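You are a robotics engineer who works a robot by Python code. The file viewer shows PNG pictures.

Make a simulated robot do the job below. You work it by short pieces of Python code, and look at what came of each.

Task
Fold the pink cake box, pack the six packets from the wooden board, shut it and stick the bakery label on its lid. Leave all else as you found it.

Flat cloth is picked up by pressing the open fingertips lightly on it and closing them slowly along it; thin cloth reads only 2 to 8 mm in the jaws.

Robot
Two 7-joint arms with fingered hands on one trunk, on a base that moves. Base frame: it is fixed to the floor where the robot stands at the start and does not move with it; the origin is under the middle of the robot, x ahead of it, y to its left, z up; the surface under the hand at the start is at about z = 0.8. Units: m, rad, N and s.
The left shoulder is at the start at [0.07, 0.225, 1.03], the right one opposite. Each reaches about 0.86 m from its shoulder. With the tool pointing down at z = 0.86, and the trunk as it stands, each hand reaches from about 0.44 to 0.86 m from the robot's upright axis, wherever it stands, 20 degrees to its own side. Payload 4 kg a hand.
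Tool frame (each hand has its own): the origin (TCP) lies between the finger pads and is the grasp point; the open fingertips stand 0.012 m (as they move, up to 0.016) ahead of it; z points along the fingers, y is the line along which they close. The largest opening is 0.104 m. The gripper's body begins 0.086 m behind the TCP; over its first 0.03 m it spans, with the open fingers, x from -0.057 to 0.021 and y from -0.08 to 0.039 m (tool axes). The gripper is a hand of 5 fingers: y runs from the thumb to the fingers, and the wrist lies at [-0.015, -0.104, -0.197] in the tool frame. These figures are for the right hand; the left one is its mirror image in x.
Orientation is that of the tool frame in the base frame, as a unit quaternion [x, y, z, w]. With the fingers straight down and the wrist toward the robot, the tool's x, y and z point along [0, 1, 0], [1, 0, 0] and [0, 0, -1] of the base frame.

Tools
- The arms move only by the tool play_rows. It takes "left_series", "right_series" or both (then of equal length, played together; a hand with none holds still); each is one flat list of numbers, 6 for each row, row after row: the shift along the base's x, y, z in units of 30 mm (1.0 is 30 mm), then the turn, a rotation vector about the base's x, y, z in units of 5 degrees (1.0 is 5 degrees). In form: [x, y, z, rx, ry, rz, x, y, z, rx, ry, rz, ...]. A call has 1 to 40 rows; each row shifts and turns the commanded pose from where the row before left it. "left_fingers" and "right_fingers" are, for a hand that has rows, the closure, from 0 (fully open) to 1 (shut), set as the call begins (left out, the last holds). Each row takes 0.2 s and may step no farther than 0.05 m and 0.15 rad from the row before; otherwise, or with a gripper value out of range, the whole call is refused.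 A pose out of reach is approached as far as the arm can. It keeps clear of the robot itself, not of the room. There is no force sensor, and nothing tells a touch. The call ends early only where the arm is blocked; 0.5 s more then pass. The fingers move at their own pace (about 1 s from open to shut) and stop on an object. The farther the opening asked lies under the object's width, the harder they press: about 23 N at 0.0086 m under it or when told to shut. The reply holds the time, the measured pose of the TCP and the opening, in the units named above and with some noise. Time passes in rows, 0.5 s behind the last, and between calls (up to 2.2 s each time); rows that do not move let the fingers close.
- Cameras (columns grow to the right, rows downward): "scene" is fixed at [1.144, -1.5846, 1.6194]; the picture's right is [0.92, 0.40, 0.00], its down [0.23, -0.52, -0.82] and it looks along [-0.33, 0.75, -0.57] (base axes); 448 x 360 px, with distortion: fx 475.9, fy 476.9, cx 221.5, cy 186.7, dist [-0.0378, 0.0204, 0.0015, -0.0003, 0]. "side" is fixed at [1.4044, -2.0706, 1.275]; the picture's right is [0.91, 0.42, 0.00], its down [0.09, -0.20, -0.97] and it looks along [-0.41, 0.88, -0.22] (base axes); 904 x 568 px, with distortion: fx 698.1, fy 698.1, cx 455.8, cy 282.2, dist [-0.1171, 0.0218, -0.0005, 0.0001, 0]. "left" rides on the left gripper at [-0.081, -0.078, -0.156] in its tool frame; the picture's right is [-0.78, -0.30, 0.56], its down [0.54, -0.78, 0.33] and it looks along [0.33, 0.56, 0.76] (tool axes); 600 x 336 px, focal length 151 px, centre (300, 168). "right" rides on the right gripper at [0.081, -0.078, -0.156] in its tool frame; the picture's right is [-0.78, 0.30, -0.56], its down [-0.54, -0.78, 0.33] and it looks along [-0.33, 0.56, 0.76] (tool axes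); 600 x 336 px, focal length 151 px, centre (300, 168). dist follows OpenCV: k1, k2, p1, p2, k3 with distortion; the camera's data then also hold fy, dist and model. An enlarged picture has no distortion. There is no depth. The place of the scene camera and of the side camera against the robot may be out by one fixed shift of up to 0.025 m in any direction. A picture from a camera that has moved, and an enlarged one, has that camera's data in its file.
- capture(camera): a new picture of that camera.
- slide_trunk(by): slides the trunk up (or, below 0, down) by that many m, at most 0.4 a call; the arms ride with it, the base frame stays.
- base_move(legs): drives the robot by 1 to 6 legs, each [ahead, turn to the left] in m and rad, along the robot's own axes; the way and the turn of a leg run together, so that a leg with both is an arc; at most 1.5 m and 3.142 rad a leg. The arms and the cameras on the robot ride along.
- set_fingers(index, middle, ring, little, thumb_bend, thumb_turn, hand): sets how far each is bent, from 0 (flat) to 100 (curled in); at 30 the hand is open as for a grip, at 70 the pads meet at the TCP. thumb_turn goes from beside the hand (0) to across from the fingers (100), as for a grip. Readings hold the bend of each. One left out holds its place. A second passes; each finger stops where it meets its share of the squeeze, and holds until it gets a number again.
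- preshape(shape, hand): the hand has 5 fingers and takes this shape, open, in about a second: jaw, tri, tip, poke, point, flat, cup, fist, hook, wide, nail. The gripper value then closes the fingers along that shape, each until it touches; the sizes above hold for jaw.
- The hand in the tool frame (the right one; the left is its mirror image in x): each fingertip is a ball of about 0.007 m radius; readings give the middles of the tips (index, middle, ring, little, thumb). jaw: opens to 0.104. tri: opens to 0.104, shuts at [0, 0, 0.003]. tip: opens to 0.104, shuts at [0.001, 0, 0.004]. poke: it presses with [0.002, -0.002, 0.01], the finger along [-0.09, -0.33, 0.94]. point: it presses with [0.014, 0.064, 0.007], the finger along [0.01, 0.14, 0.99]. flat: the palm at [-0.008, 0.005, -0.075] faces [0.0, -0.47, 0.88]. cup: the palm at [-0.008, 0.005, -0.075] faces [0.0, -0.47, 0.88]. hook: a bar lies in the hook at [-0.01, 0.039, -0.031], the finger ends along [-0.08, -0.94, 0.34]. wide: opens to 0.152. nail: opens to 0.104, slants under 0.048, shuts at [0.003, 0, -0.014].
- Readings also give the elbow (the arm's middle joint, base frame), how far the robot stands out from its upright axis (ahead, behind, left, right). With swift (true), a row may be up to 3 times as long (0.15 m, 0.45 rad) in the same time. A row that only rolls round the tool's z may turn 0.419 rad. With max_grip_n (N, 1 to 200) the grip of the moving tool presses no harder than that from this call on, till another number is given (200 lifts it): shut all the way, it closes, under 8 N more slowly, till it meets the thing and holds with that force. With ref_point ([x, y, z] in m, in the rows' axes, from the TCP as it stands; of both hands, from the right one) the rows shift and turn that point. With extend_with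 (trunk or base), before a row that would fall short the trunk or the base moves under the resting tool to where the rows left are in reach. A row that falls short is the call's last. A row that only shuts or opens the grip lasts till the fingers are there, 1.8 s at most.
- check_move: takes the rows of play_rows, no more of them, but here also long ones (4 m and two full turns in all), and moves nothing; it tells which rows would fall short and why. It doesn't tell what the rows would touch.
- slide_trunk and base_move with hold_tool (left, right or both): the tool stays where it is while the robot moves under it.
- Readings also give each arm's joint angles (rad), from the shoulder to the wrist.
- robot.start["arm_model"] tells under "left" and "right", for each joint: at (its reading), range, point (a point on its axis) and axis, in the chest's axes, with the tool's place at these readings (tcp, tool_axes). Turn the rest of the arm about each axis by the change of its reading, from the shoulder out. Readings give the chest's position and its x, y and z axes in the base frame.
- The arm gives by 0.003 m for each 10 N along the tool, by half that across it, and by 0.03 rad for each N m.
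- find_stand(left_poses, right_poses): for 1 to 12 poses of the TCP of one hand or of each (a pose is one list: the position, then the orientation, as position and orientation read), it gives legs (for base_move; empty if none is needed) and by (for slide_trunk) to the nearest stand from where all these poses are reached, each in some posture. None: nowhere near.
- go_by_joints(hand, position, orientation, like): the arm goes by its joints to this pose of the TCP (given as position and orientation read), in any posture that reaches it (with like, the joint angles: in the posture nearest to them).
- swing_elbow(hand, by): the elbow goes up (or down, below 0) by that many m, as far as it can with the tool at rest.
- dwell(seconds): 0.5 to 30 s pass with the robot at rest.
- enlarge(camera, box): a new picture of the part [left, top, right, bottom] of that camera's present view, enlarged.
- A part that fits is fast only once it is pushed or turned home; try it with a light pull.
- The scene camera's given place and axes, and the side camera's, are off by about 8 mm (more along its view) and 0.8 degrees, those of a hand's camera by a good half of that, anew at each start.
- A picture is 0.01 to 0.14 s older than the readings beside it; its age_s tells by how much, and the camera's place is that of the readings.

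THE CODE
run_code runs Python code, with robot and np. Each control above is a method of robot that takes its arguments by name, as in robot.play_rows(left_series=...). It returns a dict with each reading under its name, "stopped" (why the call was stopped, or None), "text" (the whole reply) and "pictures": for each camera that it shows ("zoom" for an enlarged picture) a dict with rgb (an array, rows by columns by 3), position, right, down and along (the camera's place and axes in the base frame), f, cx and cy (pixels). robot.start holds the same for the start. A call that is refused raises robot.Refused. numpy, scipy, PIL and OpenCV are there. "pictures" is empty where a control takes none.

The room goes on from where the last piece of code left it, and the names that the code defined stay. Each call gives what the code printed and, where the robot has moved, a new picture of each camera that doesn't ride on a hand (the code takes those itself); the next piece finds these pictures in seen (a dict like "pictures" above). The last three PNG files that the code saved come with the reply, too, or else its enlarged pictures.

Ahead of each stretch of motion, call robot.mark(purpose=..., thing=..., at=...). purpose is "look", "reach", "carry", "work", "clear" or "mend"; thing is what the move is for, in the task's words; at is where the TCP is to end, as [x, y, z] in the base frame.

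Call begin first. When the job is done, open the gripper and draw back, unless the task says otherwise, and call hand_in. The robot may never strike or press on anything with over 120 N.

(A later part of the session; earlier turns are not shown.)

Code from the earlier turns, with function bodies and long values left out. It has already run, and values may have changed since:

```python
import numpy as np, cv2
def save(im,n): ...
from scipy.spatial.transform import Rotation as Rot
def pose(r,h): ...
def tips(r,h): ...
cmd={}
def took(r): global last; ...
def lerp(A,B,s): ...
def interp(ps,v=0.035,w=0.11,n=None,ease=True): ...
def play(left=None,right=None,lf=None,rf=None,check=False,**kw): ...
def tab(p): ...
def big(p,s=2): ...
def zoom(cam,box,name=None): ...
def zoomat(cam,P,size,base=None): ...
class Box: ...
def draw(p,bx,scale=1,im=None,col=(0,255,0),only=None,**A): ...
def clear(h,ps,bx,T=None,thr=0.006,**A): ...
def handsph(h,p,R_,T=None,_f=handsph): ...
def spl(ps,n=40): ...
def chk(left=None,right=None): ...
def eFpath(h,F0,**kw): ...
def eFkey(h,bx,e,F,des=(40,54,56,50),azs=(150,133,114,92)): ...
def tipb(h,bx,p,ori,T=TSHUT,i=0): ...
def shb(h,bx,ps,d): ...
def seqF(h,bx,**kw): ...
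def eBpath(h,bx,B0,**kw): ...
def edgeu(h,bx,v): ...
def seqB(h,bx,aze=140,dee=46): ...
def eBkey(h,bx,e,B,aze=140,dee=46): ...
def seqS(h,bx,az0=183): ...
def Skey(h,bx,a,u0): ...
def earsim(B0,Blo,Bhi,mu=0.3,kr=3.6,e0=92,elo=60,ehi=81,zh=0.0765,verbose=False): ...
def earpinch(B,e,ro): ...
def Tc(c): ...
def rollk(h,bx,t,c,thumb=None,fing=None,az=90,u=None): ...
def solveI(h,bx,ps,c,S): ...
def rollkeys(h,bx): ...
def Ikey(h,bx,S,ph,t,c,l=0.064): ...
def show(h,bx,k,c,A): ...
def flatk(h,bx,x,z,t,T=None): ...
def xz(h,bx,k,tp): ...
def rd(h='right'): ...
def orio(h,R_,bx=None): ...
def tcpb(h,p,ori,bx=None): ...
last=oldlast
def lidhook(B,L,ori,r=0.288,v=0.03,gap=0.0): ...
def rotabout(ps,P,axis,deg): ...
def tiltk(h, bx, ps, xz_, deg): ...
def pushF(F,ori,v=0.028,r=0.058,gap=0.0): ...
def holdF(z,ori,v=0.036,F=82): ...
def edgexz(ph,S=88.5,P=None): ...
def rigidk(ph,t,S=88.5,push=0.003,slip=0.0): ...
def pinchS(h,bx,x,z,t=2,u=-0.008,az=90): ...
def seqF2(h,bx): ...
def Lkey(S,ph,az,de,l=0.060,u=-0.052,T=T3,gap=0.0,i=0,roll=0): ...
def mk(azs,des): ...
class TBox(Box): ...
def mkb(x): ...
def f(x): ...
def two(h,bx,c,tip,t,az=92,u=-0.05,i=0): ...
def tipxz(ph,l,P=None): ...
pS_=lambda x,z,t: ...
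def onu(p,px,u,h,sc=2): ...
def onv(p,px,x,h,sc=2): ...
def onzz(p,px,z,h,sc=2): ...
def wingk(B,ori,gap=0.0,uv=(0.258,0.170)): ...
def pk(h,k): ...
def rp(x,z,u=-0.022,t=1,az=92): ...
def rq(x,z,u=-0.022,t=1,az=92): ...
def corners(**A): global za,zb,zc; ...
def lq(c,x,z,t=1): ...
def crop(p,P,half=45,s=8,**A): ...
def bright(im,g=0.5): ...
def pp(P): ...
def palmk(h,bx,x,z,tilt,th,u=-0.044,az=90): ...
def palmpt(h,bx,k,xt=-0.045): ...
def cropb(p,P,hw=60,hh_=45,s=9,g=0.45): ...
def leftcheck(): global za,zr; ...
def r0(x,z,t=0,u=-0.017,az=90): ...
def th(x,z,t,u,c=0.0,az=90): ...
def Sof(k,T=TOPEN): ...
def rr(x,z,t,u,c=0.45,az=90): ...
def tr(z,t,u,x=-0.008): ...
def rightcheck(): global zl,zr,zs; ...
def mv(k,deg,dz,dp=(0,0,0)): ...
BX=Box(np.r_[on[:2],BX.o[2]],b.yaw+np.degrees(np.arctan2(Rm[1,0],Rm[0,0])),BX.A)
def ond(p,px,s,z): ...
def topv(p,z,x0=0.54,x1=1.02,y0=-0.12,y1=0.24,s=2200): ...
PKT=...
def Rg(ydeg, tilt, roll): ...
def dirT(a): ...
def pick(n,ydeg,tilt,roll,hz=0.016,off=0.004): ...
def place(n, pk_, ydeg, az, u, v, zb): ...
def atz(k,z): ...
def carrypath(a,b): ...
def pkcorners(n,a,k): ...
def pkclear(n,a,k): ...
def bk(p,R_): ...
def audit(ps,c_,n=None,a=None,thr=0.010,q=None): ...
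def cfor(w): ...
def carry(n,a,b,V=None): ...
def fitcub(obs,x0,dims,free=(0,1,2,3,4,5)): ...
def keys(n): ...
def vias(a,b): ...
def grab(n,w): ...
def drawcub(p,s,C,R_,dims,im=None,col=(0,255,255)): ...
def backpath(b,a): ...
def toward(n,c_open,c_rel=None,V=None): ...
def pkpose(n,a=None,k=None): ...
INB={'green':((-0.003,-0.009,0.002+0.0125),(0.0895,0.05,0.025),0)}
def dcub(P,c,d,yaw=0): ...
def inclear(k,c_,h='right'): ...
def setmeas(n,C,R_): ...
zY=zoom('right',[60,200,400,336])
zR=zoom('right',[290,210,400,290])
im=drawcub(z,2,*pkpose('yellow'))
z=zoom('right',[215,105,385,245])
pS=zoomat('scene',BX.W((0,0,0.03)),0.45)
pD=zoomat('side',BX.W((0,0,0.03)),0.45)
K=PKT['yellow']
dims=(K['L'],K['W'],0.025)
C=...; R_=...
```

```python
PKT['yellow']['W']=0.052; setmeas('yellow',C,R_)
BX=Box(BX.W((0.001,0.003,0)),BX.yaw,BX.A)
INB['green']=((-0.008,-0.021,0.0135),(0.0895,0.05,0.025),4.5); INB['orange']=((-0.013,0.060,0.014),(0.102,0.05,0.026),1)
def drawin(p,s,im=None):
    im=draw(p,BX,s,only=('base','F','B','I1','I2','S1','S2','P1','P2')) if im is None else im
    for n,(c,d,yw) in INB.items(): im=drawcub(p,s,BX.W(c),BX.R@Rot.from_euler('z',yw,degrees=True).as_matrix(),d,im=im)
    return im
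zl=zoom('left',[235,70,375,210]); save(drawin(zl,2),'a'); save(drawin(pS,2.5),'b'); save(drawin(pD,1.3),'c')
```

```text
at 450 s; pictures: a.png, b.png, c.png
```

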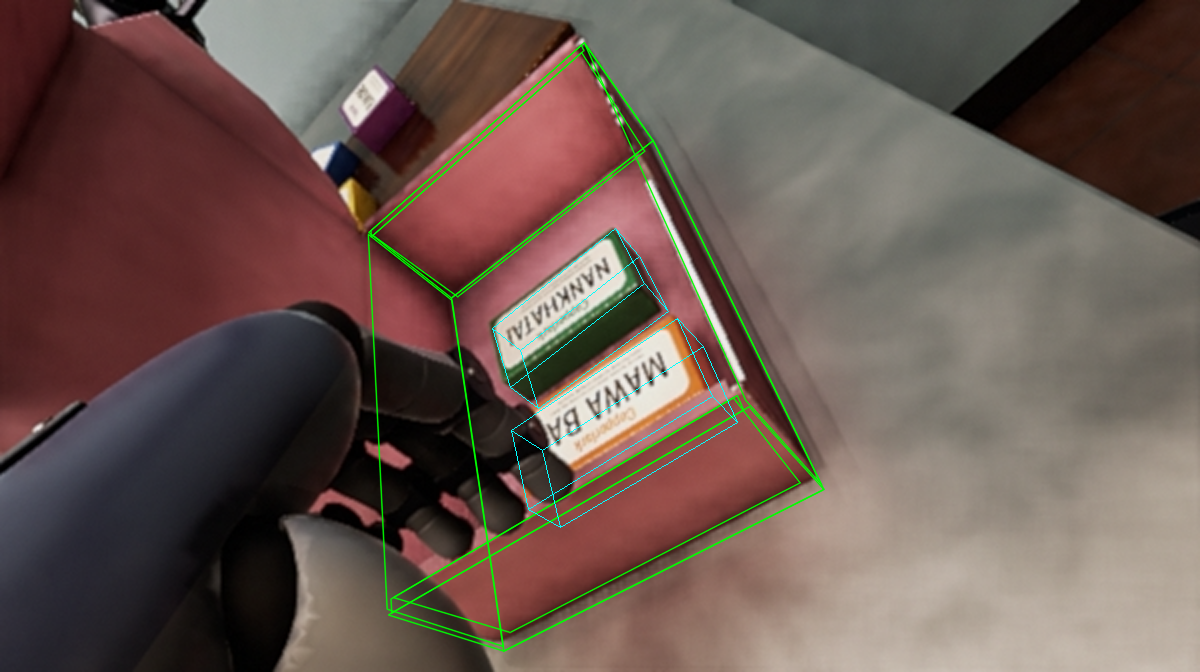

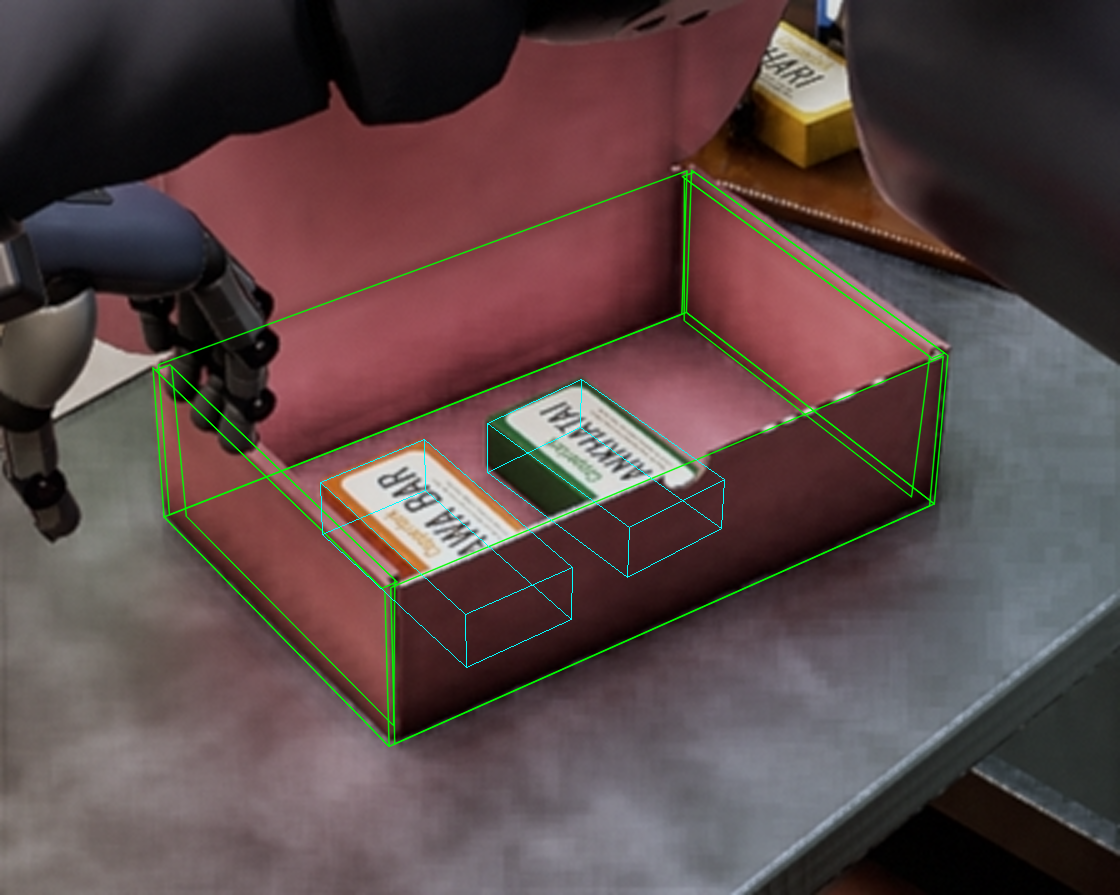

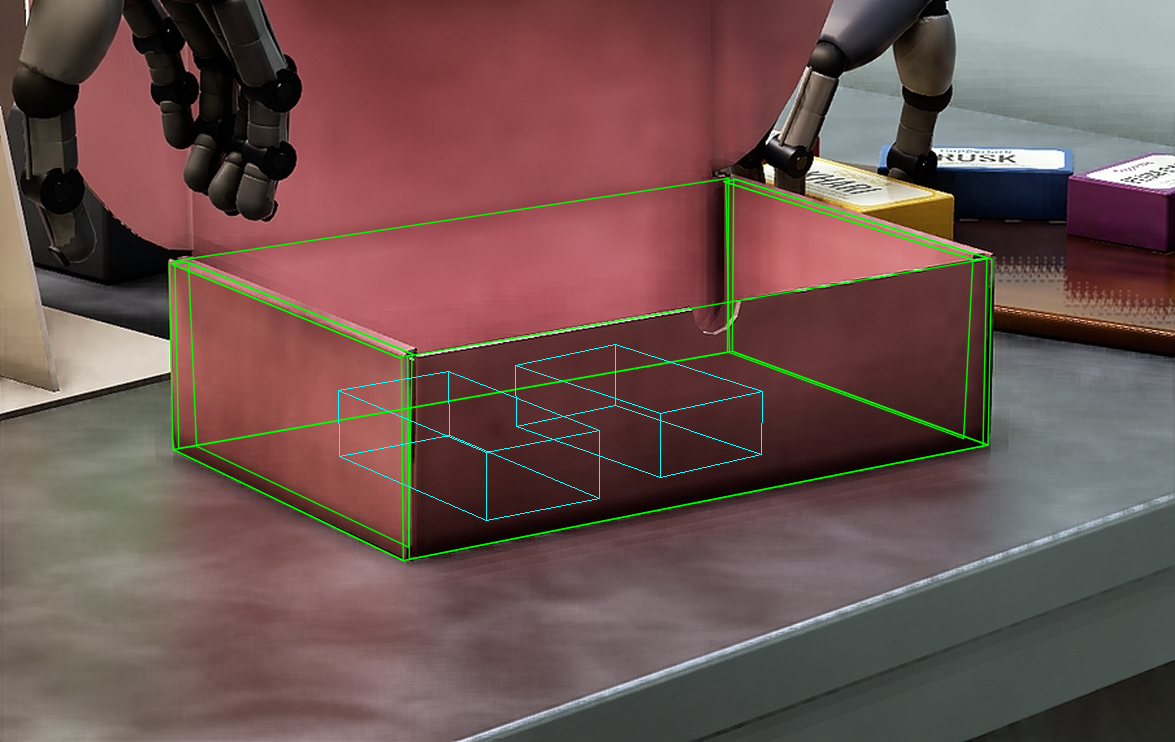

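```python
BX=Box(BX.W((0,-0.001,0)),BX.yaw,BX.A)
INB['green']=((-0.008,-0.020,0.0135),(0.0895,0.05,0.025),4.5); INB['orange']=((-0.013,0.061,0.014),(0.102,0.05,0.026),1)
def inclear(k,T,h='right',lim=0.012):
    T=Tc(T) if np.isscalar(T) else T
    P,r,lab=handsph(h,*k,T); out={}
    for n,(c,d,yw) in INB.items():
        D=dcub(P,c,d,yw)-r
        if D.min()<lim: out[n+':'+lab[D.argmin()]]=float(round(D.min()*1000,1))
    out.update({m:v for m,v in clear(h,k,BX,T,lim).items() if m[0] not in 'et'})
    return out
am=pose(last,'right'); Tn=np.array(last['right_fingertips'],float); yd=PKT['yellow']['a']+270
def yk(v,zb,tl,u=-0.006):
    k=place('yellow',am,yd,90,u,v,zb); return rotabout(k,BX.W((u,v+0.033,zb+0.008)),BX.R[:,0],tl)
for v,zb,tl in ((-0.082,0.019,-8),(-0.082,0.019,-12),(-0.083,0.019,-5),(-0.070,0.002,0)):
    k=yk(v,zb,tl); T=BX.loc(k[0]+Tn@k[1].T); print(v,zb,tl,inclear(k,Tn),'tips v',T[:,1].round(3),'z',T[:,2].round(3),'u',T[:,0].round(3))
```

```text
-0.082 0.019 -8 {'green:f0tip': 0.9, 'S2:thtip': 9, 'S2:th': 11, 'P2:th': 6, 'I2:thtip': 2, 'I2:th': 4} tips v [-0.053 -0.054 -0.052 -0.053 -0.116] z [0.028 0.031 0.038 0.052 0.04 ] u [-0.018 -0.001  0.015  0.028 -0.013]
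-0.082 0.019 -12 {'green:f0tip': 0.9, 'S2:thtip': 10, 'P2:th': 9, 'I2:thtip': 3, 'I2:th': 7} tips v [-0.053 -0.053 -0.051 -0.051 -0.115] z [0.029 0.031 0.038 0.053 0.044] u [-0.018 -0.001  0.015  0.028 -0.013]
-0.083 0.019 -5 {'green:f0tip': 1.9, 'S2:thtip': 7, 'S2:th': 8, 'P2:th': 4, 'I2:thtip': 1, 'I2:th': 2} tips v [-0.054 -0.055 -0.054 -0.055 -0.117] z [0.028 0.031 0.038 0.052 0.036] u [-0.018 -0.001  0.015  0.028 -0.013]
-0.07 0.002 0 {'green:f0tip': -13.7, 'base:thtip': 5, 'base:f1tip': 5, 'base:f0tip': 3, 'P2:th': 8, 'I2:th': 8} tips v [-0.042 -0.042 -0.042 -0.044 -0.105] z [0.011 0.013 0.02  0.035 0.013] u [-0.018 -0.001  0.015  0.028 -0.013]
at 450 s; pictures: none, as the robot has not moved
```

```python
ERR=BX.R@np.array([-0.0022,0.0008,0.0028])
def comp(k): return (k[0]-ERR,k[1])
a=cmd['right']; k1=comp(yk(-0.0815,0.016,-10)); k2=comp(yk(-0.054,0.016,-8)); k2b=comp(yk(-0.067,0.013,-4)); k3=comp(yk(-0.069,0.0015,0))
V=vias(a,k1)
S_=spl([a]+V+[k1],70); ps=interp(S_,v=0.036,w=0.13); ps=ps[:-1]+[lerp(ps[-2],k1,0.6),k1,k1]
ps+= [lerp(k1,k2,0.3),lerp(k1,k2,0.7),k2,k2b,lerp(k2b,k3,0.7),k3]
print([BX.loc(k[0]).round(3).tolist() for k in ps])
print(audit(S_[::2],0.53,'yellow',am)); t=chk(None,ps); print(t)
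for k in S_[-14::2]: print(BX.loc(k[0]).round(3),inclear((k[0]+ERR,k[1]),Tn,lim=0.006))
```

```text
[[0.188, -0.264, 0.04], [0.174, -0.278, 0.067], [0.148, -0.295, 0.083], [0.115, -0.3, 0.095], [0.081, -0.297, 0.1], [0.047, -0.287, 0.103], [0.016, -0.271, 0.104], [-0.008, -0.245, 0.105], [-0.021, -0.212, 0.106], [-0.03, -0.178, 0.106], [-0.034, -0.143, 0.106], [-0.029, -0.108, 0.102], [-0.016, -0.084, 0.086], [-0.01, -0.084, 0.051], [-0.01, -0.084, 0.04], [-0.01, -0.084, 0.033], [-0.01, -0.084, 0.033], [-0.01, -0.075, 0.033], [-0.01, -0.065, 0.032], [-0.01, -0.056, 0.032], [-0.01, -0.07, 0.026], [-0.01, -0.072, 0.017], [-0.01, -0.073, 0.012]]
{'P2:thtip': 2, 'I2:thtip': 2, 'S2:thtip': 8, 'P2:th': 5, 'I2:th': 5}
every row is in reach
[-0.03  -0.112  0.103] {}
[-0.026 -0.097  0.1  ] {}
[-0.022 -0.087  0.096] {}
[-0.017 -0.084  0.088] {}
[-0.013 -0.084  0.073] {'P2:thtip': 4, 'I2:thtip': 4}
[-0.01  -0.084  0.056] {'P2:thtip': 4, 'I2:thtip': 3}
[-0.01  -0.084  0.041] {'green:f0tip': 2.8, 'I2:thtip': 3}
at 450 s; pictures: scene, side
```

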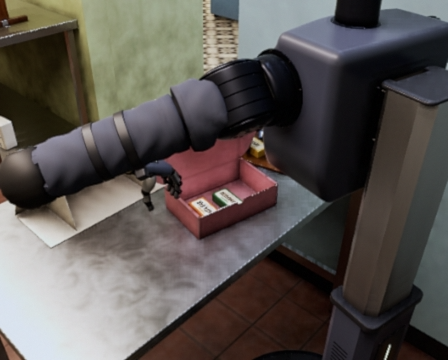

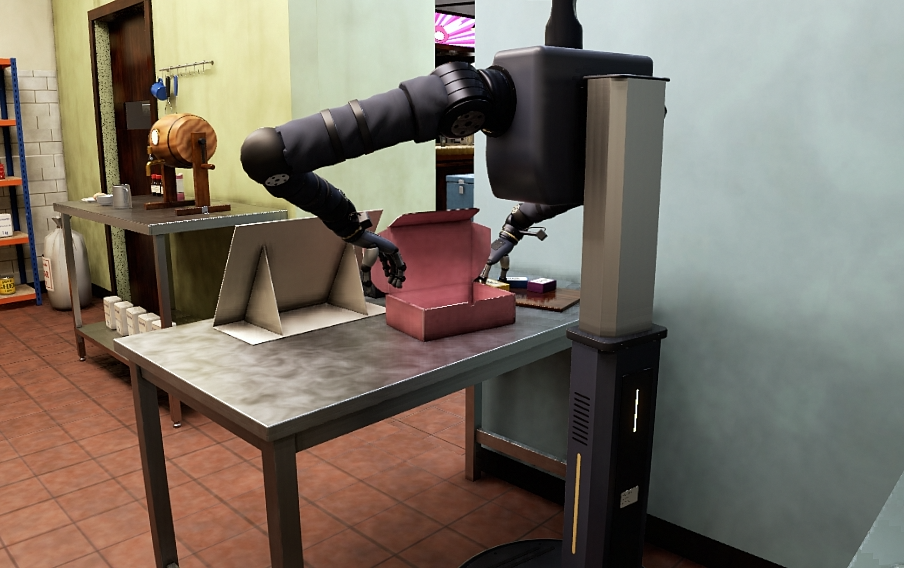

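```python
V=vias(a,k1)[:-2]+[bk((-0.029,-0.103,0.103),k1[1]),bk((-0.018,-0.076,0.089),k1[1]),bk((-0.011,-0.079,0.064),k1[1]),bk((-0.010,-0.0835,0.047),k1[1])]
S_=spl([a]+V+[k1],70); ps=interp(S_,v=0.034,w=0.13); ps=ps[:-1]+[lerp(ps[-2],k1,0.6),k1,k1]
ps+= [lerp(k1,k2,0.3),lerp(k1,k2,0.7),k2]
print([BX.loc(k[0]).round(3).tolist() for k in ps][-12:]); print(audit(S_[::2],0.53,'yellow',am)); t=chk(None,ps); print(t)
if 'every row' in t:
    robot.mark(purpose='carry',thing='yellow packet',at=k3[0].round(3).tolist())
    play(None,ps); rd('right')
    zl=zoom('left',[235,70,375,210]); save(drawin(zl,2),'a'); pS=zoomat('scene',BX.W((0,0,0.03)),0.45); save(drawin(pS,2.5),'b')
    z=zoom('right',[185,85,385,265]); save(drawin(z,2),'c')
```

```text
[[-0.026, -0.195, 0.106], [-0.032, -0.162, 0.106], [-0.034, -0.129, 0.105], [-0.027, -0.096, 0.102], [-0.016, -0.076, 0.082], [-0.01, -0.083, 0.05], [-0.01, -0.083, 0.04], [-0.01, -0.084, 0.033], [-0.01, -0.084, 0.033], [-0.01, -0.075, 0.033], [-0.01, -0.065, 0.032], [-0.01, -0.056, 0.032]]
{'P2:thtip': 6, 'I2:thtip': 2, 'P2:th': 7, 'I2:th': 5, 'S2:thtip': 9}
every row is in reach
right pos [ 0.758 -0.524  0.838] err mm [ 0.2 -0.   4.6] rot [-0.4  0.3 -0.1] w 0.0448 q [ 0.78  0.62 -1.46  1.79 -2.22  0.85  2.67] elb [ 1.062 -0.294  1.121]
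[52.0, 52.0, 52.0, 56.0, 55.0, 100.0] x,z: [(0.106, 0.027), (0.106, 0.03), (0.107, 0.036), (0.107, 0.052), (0.043, 0.038)] u [-0.016  0.001  0.016  0.03  -0.01 ] err [-0.2 -0.1  4.6]
at 455 s; pictures: scene, side, a.png, b.png, c.png
```

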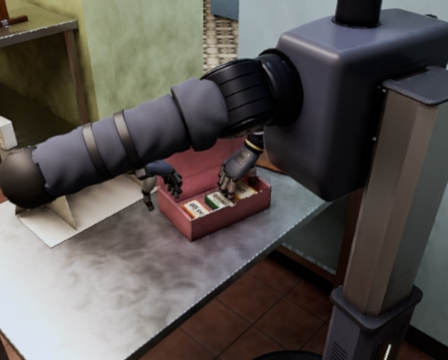

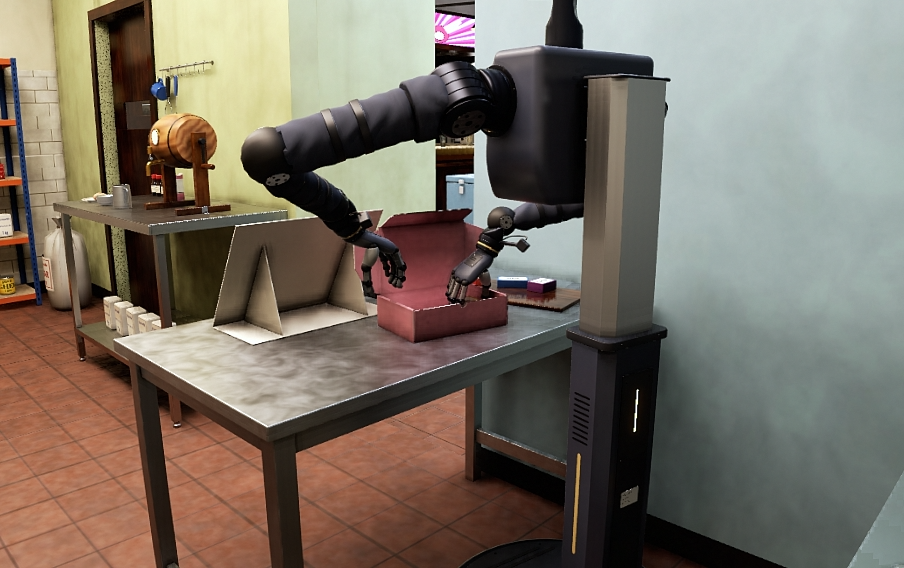

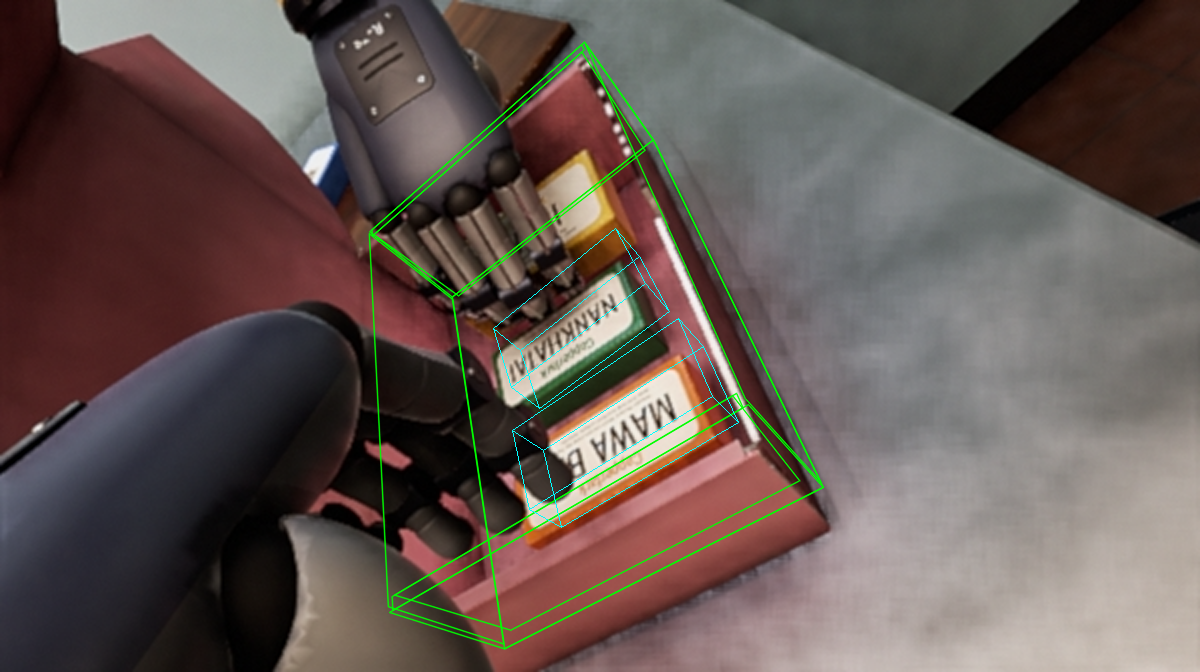

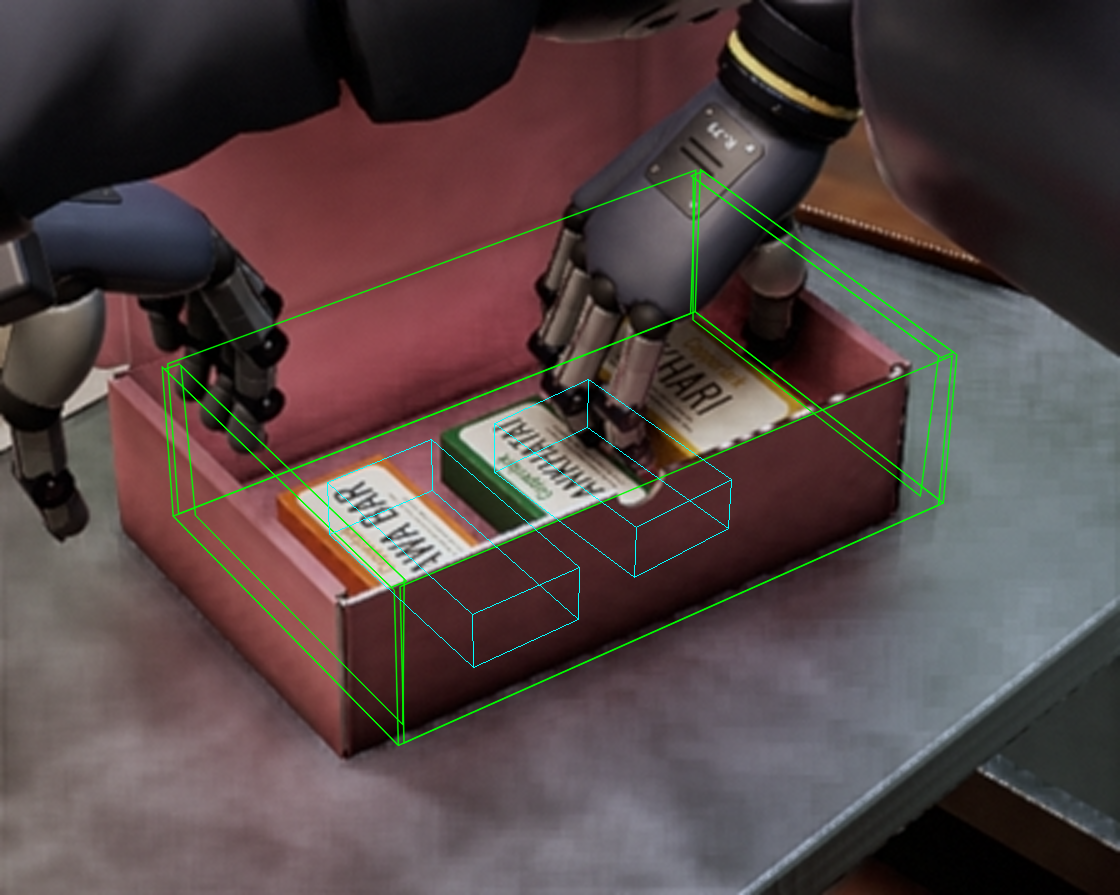

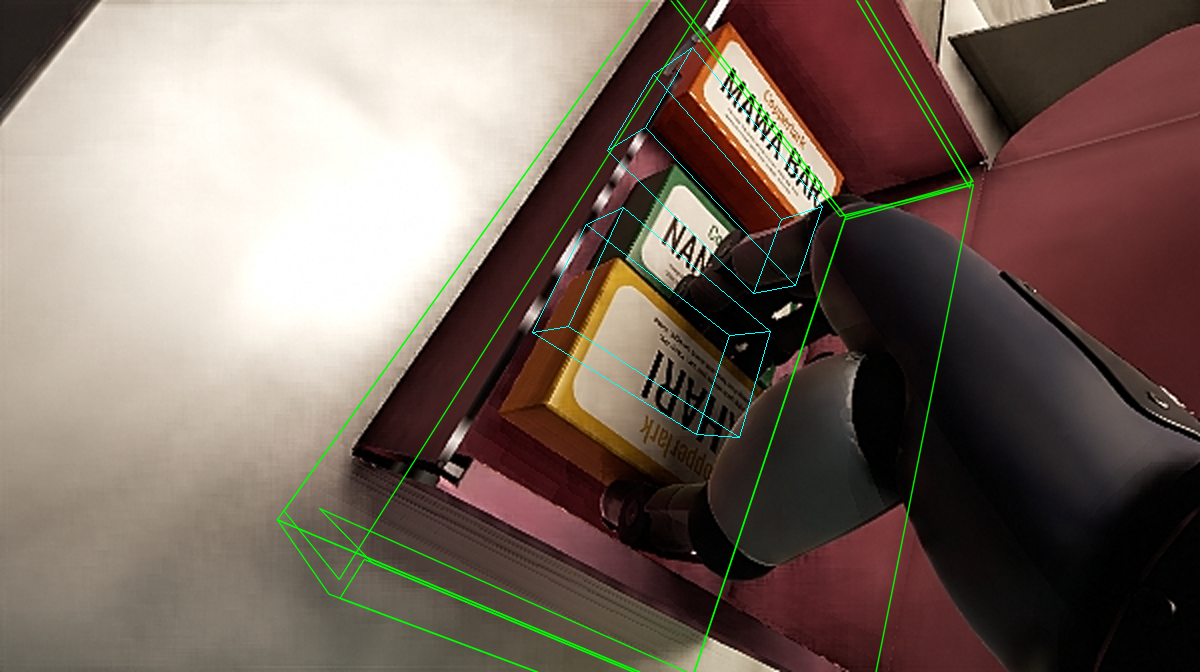

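```python
for nm,p,s,px,zz in (('FLb',pS,2.5,(345,757),0.8),('FRb',pS,2.5,(897,513),0.8),('FLt',pS,2.5,(342,598),0.878),('FRt',pS,2.5,(908,370),0.878),('BLt',pS,2.5,(109,378),0.878),('FRb',z,2,(353,455),0.8),('FLb',zl,2,(829,526),0.8)):
    print(nm,BX.loc(ond(p,px,s,zz)).round(4))
pD=zoomat('side',BX.W((0,0.02,0.03)),0.45)
BX2=Box(BX.W((0.002,0.025,0)),BX.yaw,BX.A); BXo=BX; BX=BX2
save(drawin(zl,2),'a'); save(drawin(pS,2.5),'b'); save(np.vstack([drawin(z,2),drawin(pD,1200/904)[200:650,:1200]]),'c')
```

```text
FLb [-0.078  0.151 -0.002]
FRb [-0.078 -0.114 -0.002]
FLt [-0.081  0.152  0.076]
FRt [-0.085 -0.107  0.076]
BLt [0.086 0.155 0.076]
FRb [-0.078 -0.11  -0.002]
FLb [-0.08   0.148 -0.002]
at 455 s; pictures: a.png, b.png, c.png
```

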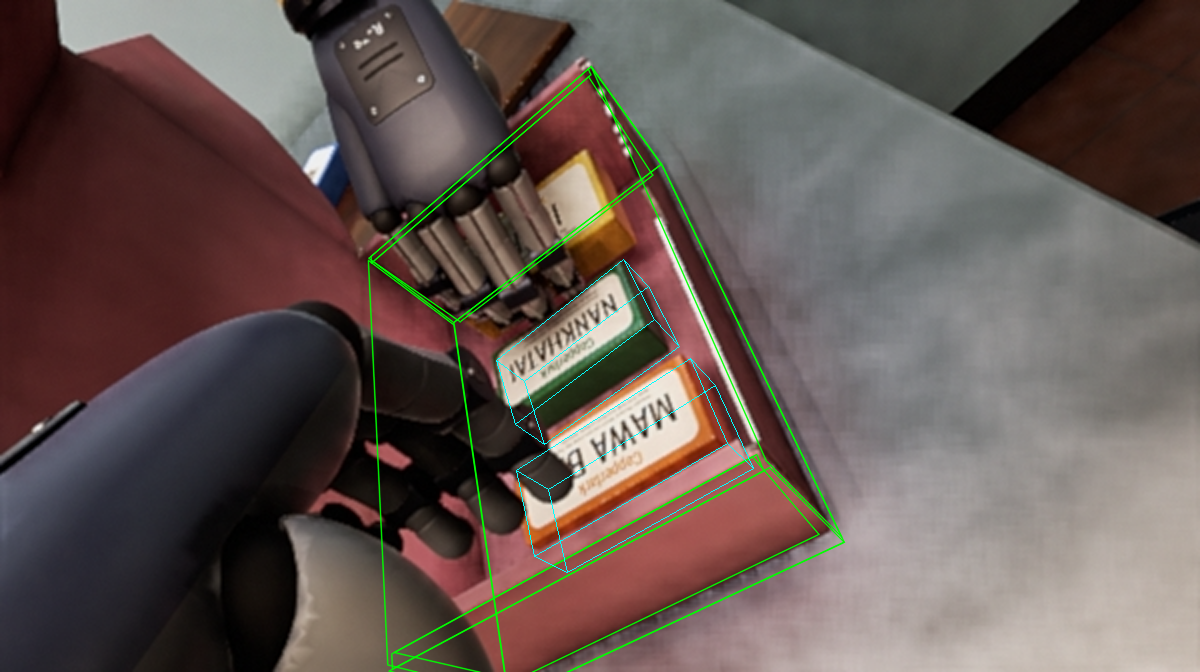

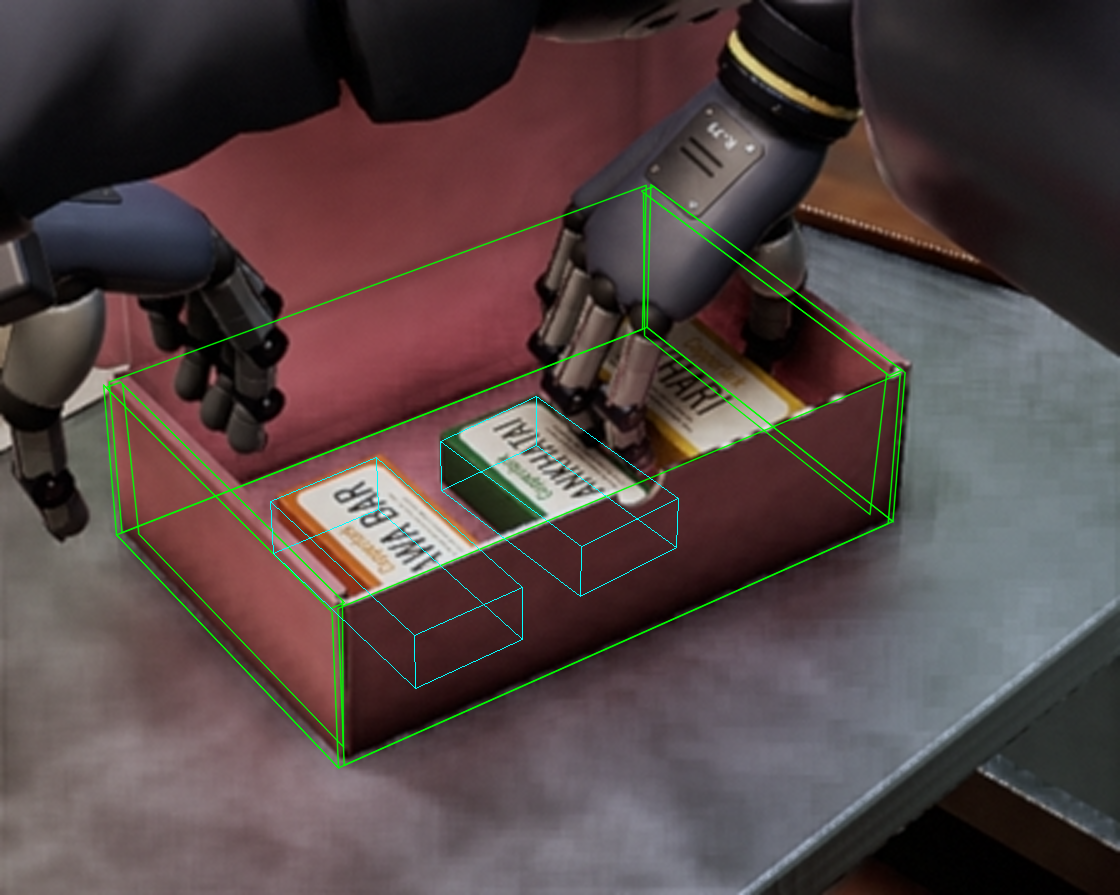

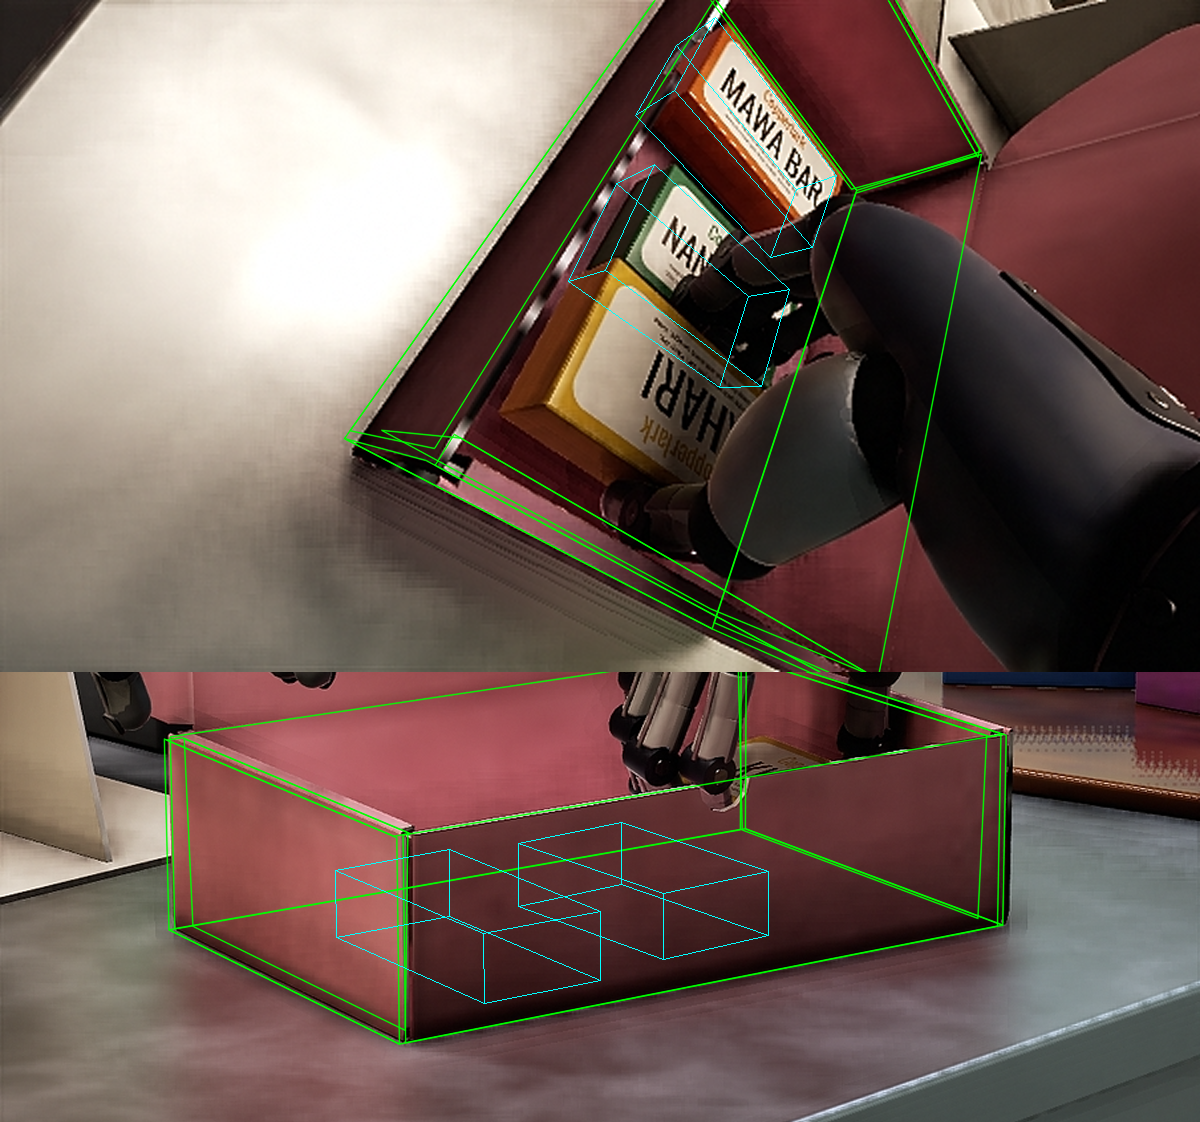

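```python
BX=Box(BXo.W((0.0035,0.0228,0)),BXo.yaw,BXo.A)
INB['green']=((-0.007,-0.0175,0.0135),(0.0895,0.05,0.025),4.0); INB['orange']=((-0.012,0.060,0.014),(0.102,0.05,0.026),1)
kl=cmd['left']; print(BX.loc(kl[0]),BX.loc(pose(last,'left')[0]),BX.loc(tips(last,'left')).round(3))
el=pose(last,'left')[0]-kl[0]; print(el@BX.R)
for dv in (0.0,0.008,0.012,0.016,0.020):
    k=(pose(last,'left')[0]+BX.R@np.array([0,dv,-0.075]),kl[1]); print(dv,clear('left',k,BX,None,0.012))
print(inclear(pose(last,'right'),np.array(last['right_fingertips'],float)))
```

```text
[-0.035  0.175  0.125] [-0.036  0.175  0.125] [[-0.038  0.14   0.124]
 [-0.022  0.14   0.125]
 [-0.005  0.141  0.128]
 [ 0.01   0.142  0.14 ]
 [-0.039  0.211  0.119]]
[-0.002 -0.001  0.   ]
0.0 {'eF1:f1tip': -8, 'eF1:f2tip': 1, 'eF1:f0': 0, 'eF1:f2': 10, 'eF1:f0tip': 0, 'eF1:f1': 0, 'eB1:f3tip': 6, 'eB1:f2tip': 5, 'S1:f3tip': 0, 'S1:f1tip': -8, 'S1:f2tip': -7, 'S1:f0': -3, 'S1:f2': -7, 'S1:f3': 5, 'S1:f0tip': -3, 'S1:f1': -3, 'P1:f3tip': 0, 'P1:f1tip': 4, 'P1:f2tip': 0, 'P1:f0': -2, 'P1:f2': -8, 'P1:f3': 5, 'P1:f0tip': 7, 'P1:f1': -8, 'I1:f3tip': 7, 'I1:f1tip': -4, 'I1:f2tip': 0, 'I1:f0': 4, 'I1:f2': -4, 'I1:f3': 11, 'I1:f0tip': 4, 'I1:f1': -9}
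0.008 {'eF1:f1tip': 0, 'eF1:f2tip': 6, 'eF1:f0': 8, 'eF1:f2': 12, 'eF1:f0tip': 8, 'eF1:f1': -1, 'eB1:f2tip': 9, 'S1:f3tip': 8, 'S1:f1tip': -3, 'S1:f2tip': 1, 'S1:f0': 5, 'S1:f2': -3, 'S1:f0tip': 5, 'S1:f1': -8, 'P1:f3tip': 8, 'P1:f1tip': 5, 'P1:f2tip': 5, 'P1:f0': 6, 'P1:f2': -3, 'P1:f0tip': 11, 'P1:f1': -7, 'I1:f1tip': 4, 'I1:f2tip': 8, 'I1:f0': 12, 'I1:f2': 4, 'I1:f0tip': 12, 'I1:f1': -2}
0.012 {'eF1:f1tip': 4, 'eF1:f2tip': 10, 'eF1:f0': 12, 'eF1:f0tip': 12, 'eF1:f1': 2, 'S1:f1tip': 1, 'S1:f2tip': 5, 'S1:f0': 9, 'S1:f2': 1, 'S1:f0tip': 9, 'S1:f1': -4, 'P1:f1tip': 7, 'P1:f2tip': 8, 'P1:f0': 10, 'P1:f2': 1, 'P1:f1': -4, 'I1:f1tip': 8, 'I1:f2tip': 12, 'I1:f2': 8, 'I1:f1': 2}
0.016 {'eF1:f1tip': 8, 'eF1:f1': 5, 'S1:f1tip': 5, 'S1:f2tip': 9, 'S1:f2': 5, 'S1:f1': 0, 'P1:f1tip': 10, 'P1:f2tip': 11, 'P1:f2': 5, 'P1:f1': 0, 'I1:f1tip': 12, 'I1:f2': 12, 'I1:f1': 6}
0.02 {'eF1:f1tip': 12, 'eF1:f1': 8, 'S1:f1tip': 9, 'S1:f2': 9, 'S1:f1': 4, 'P1:f2': 9, 'P1:f1': 4, 'I1:f1': 9}
{'green:f0tip': -1.2, 'P2:th': 10, 'I2:thtip': 6, 'I2:th': 8}
at 455 s; pictures: none, as the robot has not moved
```

```python
def sh(k,d): return (k[0]+BX.R@np.array(d,float),k[1])
kl=cmd['left']; kr=cmd['right']
L=[sh(kl,(0,0.008,-0.010)),sh(kl,(0,0.020,-0.036)),sh(kl,(0,0.020,-0.066)),sh(kl,(0,0.0168,-0.080))]
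r0=sh(kr,(0.002,-0.004,0.0012))
Rr=[kr,kr,r0,r0,r0,sh(r0,(0,0.007,0)),sh(r0,(0,0.016,0)),sh(r0,(0,0.024,0)),sh(r0,(0,0.029,0))]
t=chk(L,Rr); print(t)
if 'every row' in t:
    robot.mark(purpose='mend',thing='green packet in the box',at=Rr[-1][0].round(3).tolist())
    play(L,Rr); rd('right')
    zl=zoom('left',[200,40,400,210]); save(drawin(zl,2),'a'); pS=zoomat('scene',BX.W((0,0,0.03)),0.45); save(drawin(pS,2.5),'b')
    z=zoom('right',[185,85,385,265]); save(drawin(z,2),'c')
```

```text
every row is in reach
left pos [ 0.637 -0.767  0.846] err mm [ 1.4 -0.8 -0.2] rot [ 0.2  0.  -0.1] w 0.0566 q [ 0.71  1.1  -1.39  1.74 -1.28  0.66  1.85] elb [ 0.663 -1.117  1.195]
right pos [ 0.745 -0.543  0.838] err mm [1.4 0.6 3.5] rot [ 0.   0.  -0.1] w 0.0448 q [ 0.79  0.55 -1.47  1.76 -2.24  0.88  2.72] elb [ 1.038 -0.306  1.116]
[51.0, 52.0, 52.0, 56.0, 55.0, 100.0] x,z: [(0.107, 0.027), (0.108, 0.03), (0.108, 0.035), (0.108, 0.051), (0.044, 0.039)] u [-0.018 -0.001  0.013  0.028 -0.012] err [-0.9 -1.2  3.5]
at 457 s; pictures: scene, side, a.png, b.png, c.png
```

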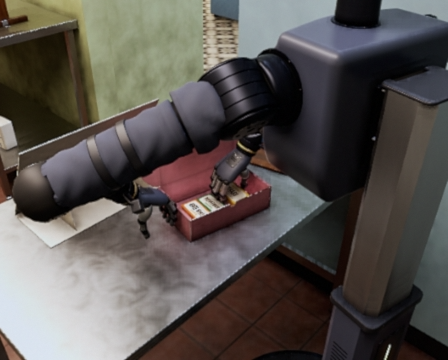

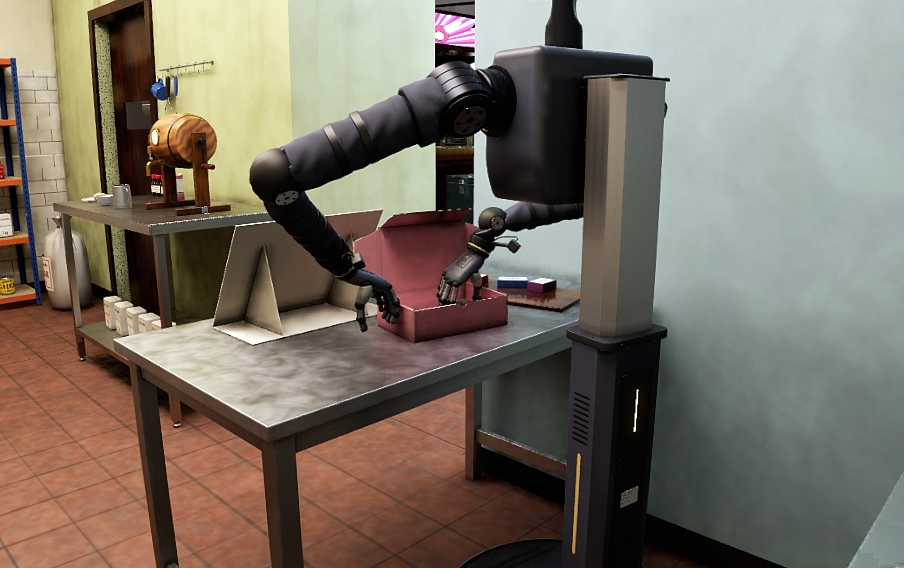

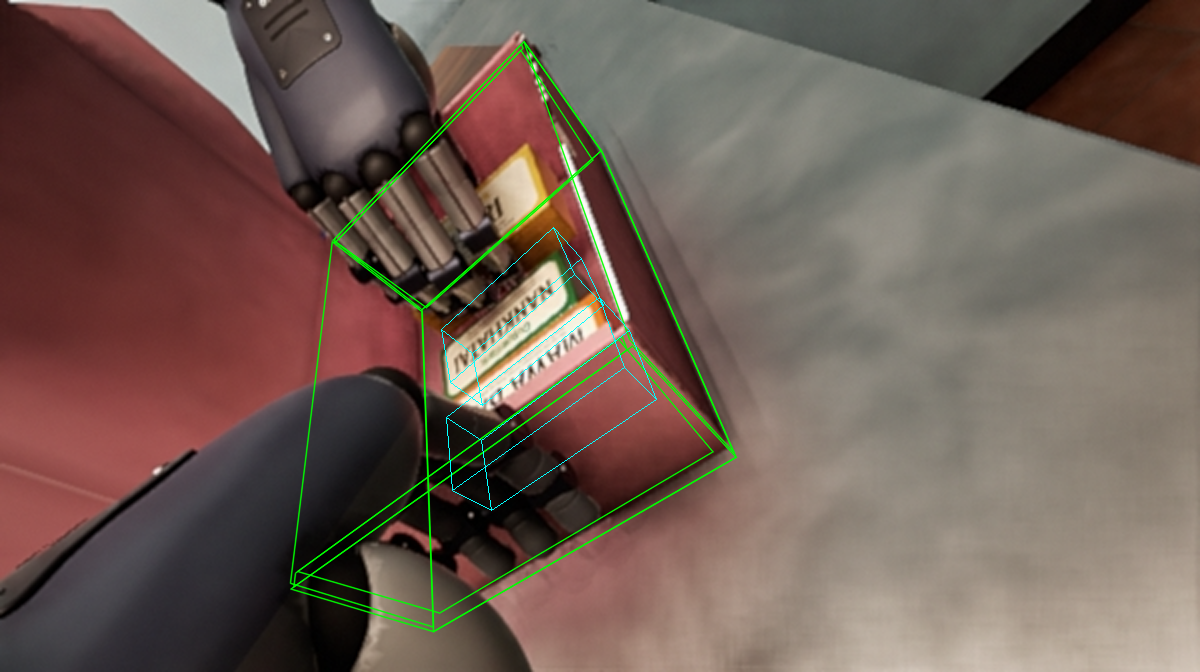

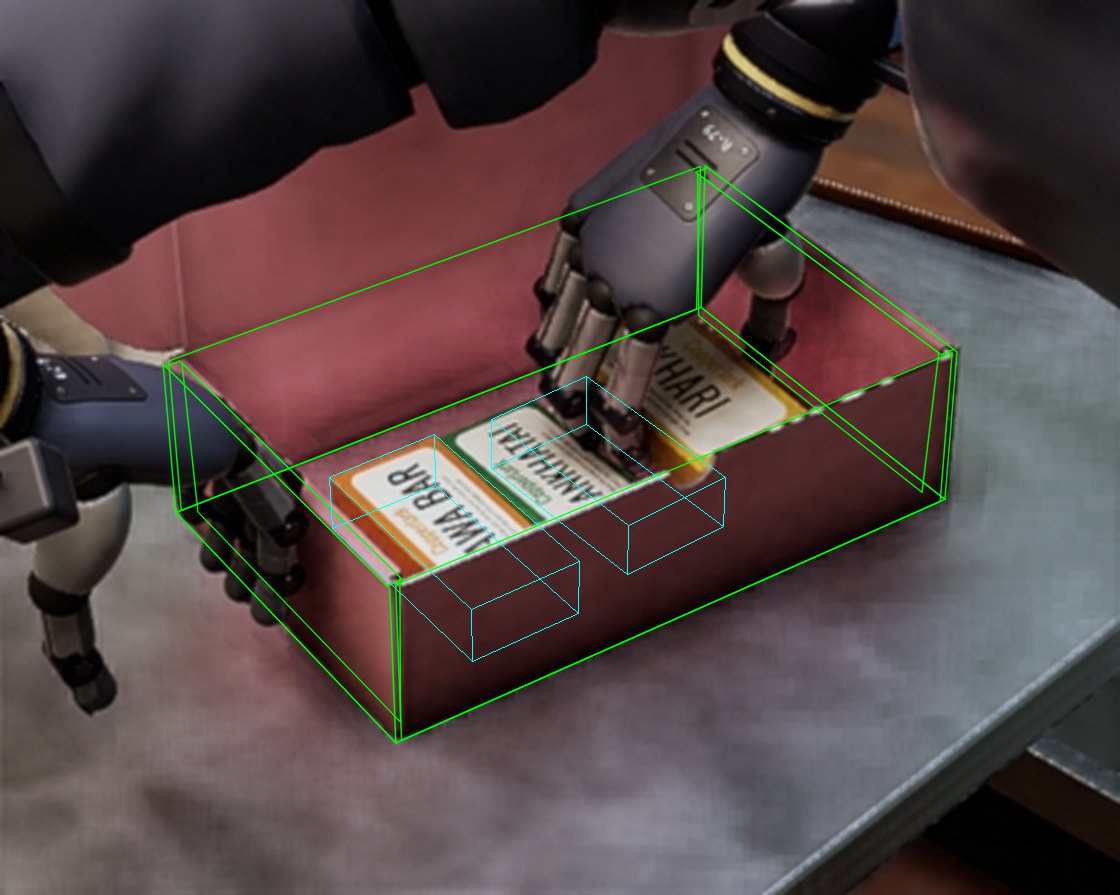

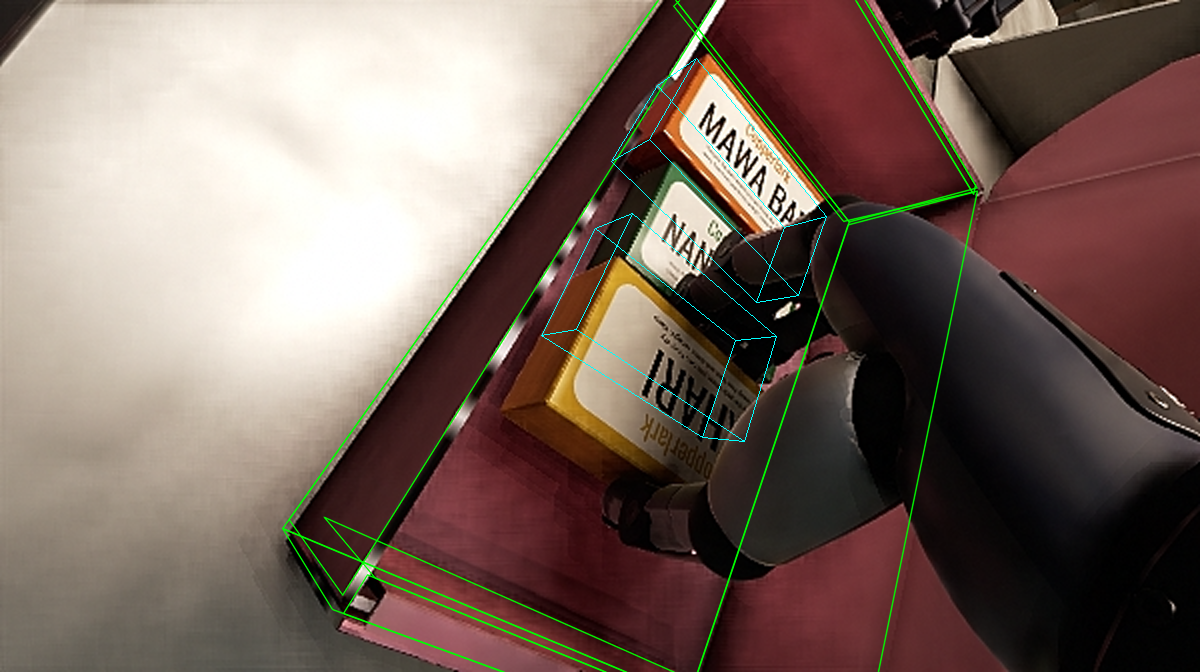

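```python
INB['green']=((-0.007,0.007,0.0135),(0.0895,0.05,0.025),2.0)
ERR=BX.R@np.array([-0.0015,-0.0003,0.003])
k2b=comp(yk(-0.069,0.014,-5,u=-0.004)); k3=comp(yk(-0.0715,0.0005,0,u=-0.003))
Tn=np.array(last['right_fingertips'],float); print(inclear((k3[0]+ERR,k3[1]),Tn),inclear((k3[0]+ERR,k3[1]),0.455))
ps=[lerp(cmd['right'],k2b,0.5),k2b,lerp(k2b,k3,0.65),k3]
robot.mark(purpose='carry',thing='yellow packet',at=k3[0].round(3).tolist())
play(None,ps); rd('right')
z=zoom('right',[185,85,385,265]); save(drawin(z,2),'c')
# next: red
print(PKT['red']); 
for nm,px in (('top near-right',(568,560)),('top far-right',(711,511))): print(nm,tab(ond(zR,px,2,0.8355)))
print(tab(ond(zR,(553,215),2,0.8355)),tab(ond(zR,(683,150),2,0.8355)))
```

```text
{'green:f1': 2.0, 'base:thtip': 4, 'base:f1tip': 4, 'base:f2tip': 9, 'base:f0tip': 1, 'P2:th': 7, 'I2:thtip': 10, 'I2:th': 7} {'green:f1': 0.3, 'base:thtip': 1, 'base:f1tip': 0, 'base:f2tip': 7, 'base:f0tip': -2, 'S2:th': 12, 'P2:th': 5, 'I2:thtip': 7, 'I2:th': 5}
right pos [ 0.752 -0.528  0.816] err mm [ 1.4 -2.6  3. ] rot [-0. -0. -0.] w 0.0448 q [ 0.73  0.63 -1.46  1.7  -2.08  0.66  2.51] elb [ 1.071 -0.297  1.115]
[51.0, 51.0, 52.0, 56.0, 55.0, 100.0] x,z: [(0.091, 0.009), (0.091, 0.012), (0.091, 0.017), (0.089, 0.033), (0.027, 0.012)] u [-0.016  0.001  0.015  0.03  -0.01 ] err [-2.6  1.5  3. ]
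{'c': (0.64, 0.033), 'L': 0.085, 'W': 0.05, 'a': 103, 'top': 0.8355}
top near-right [0.654 0.077]
top far-right [0.611 0.068]
[0.664 0.031] [0.624 0.011]
at 458 s; pictures: scene, side, c.png
```

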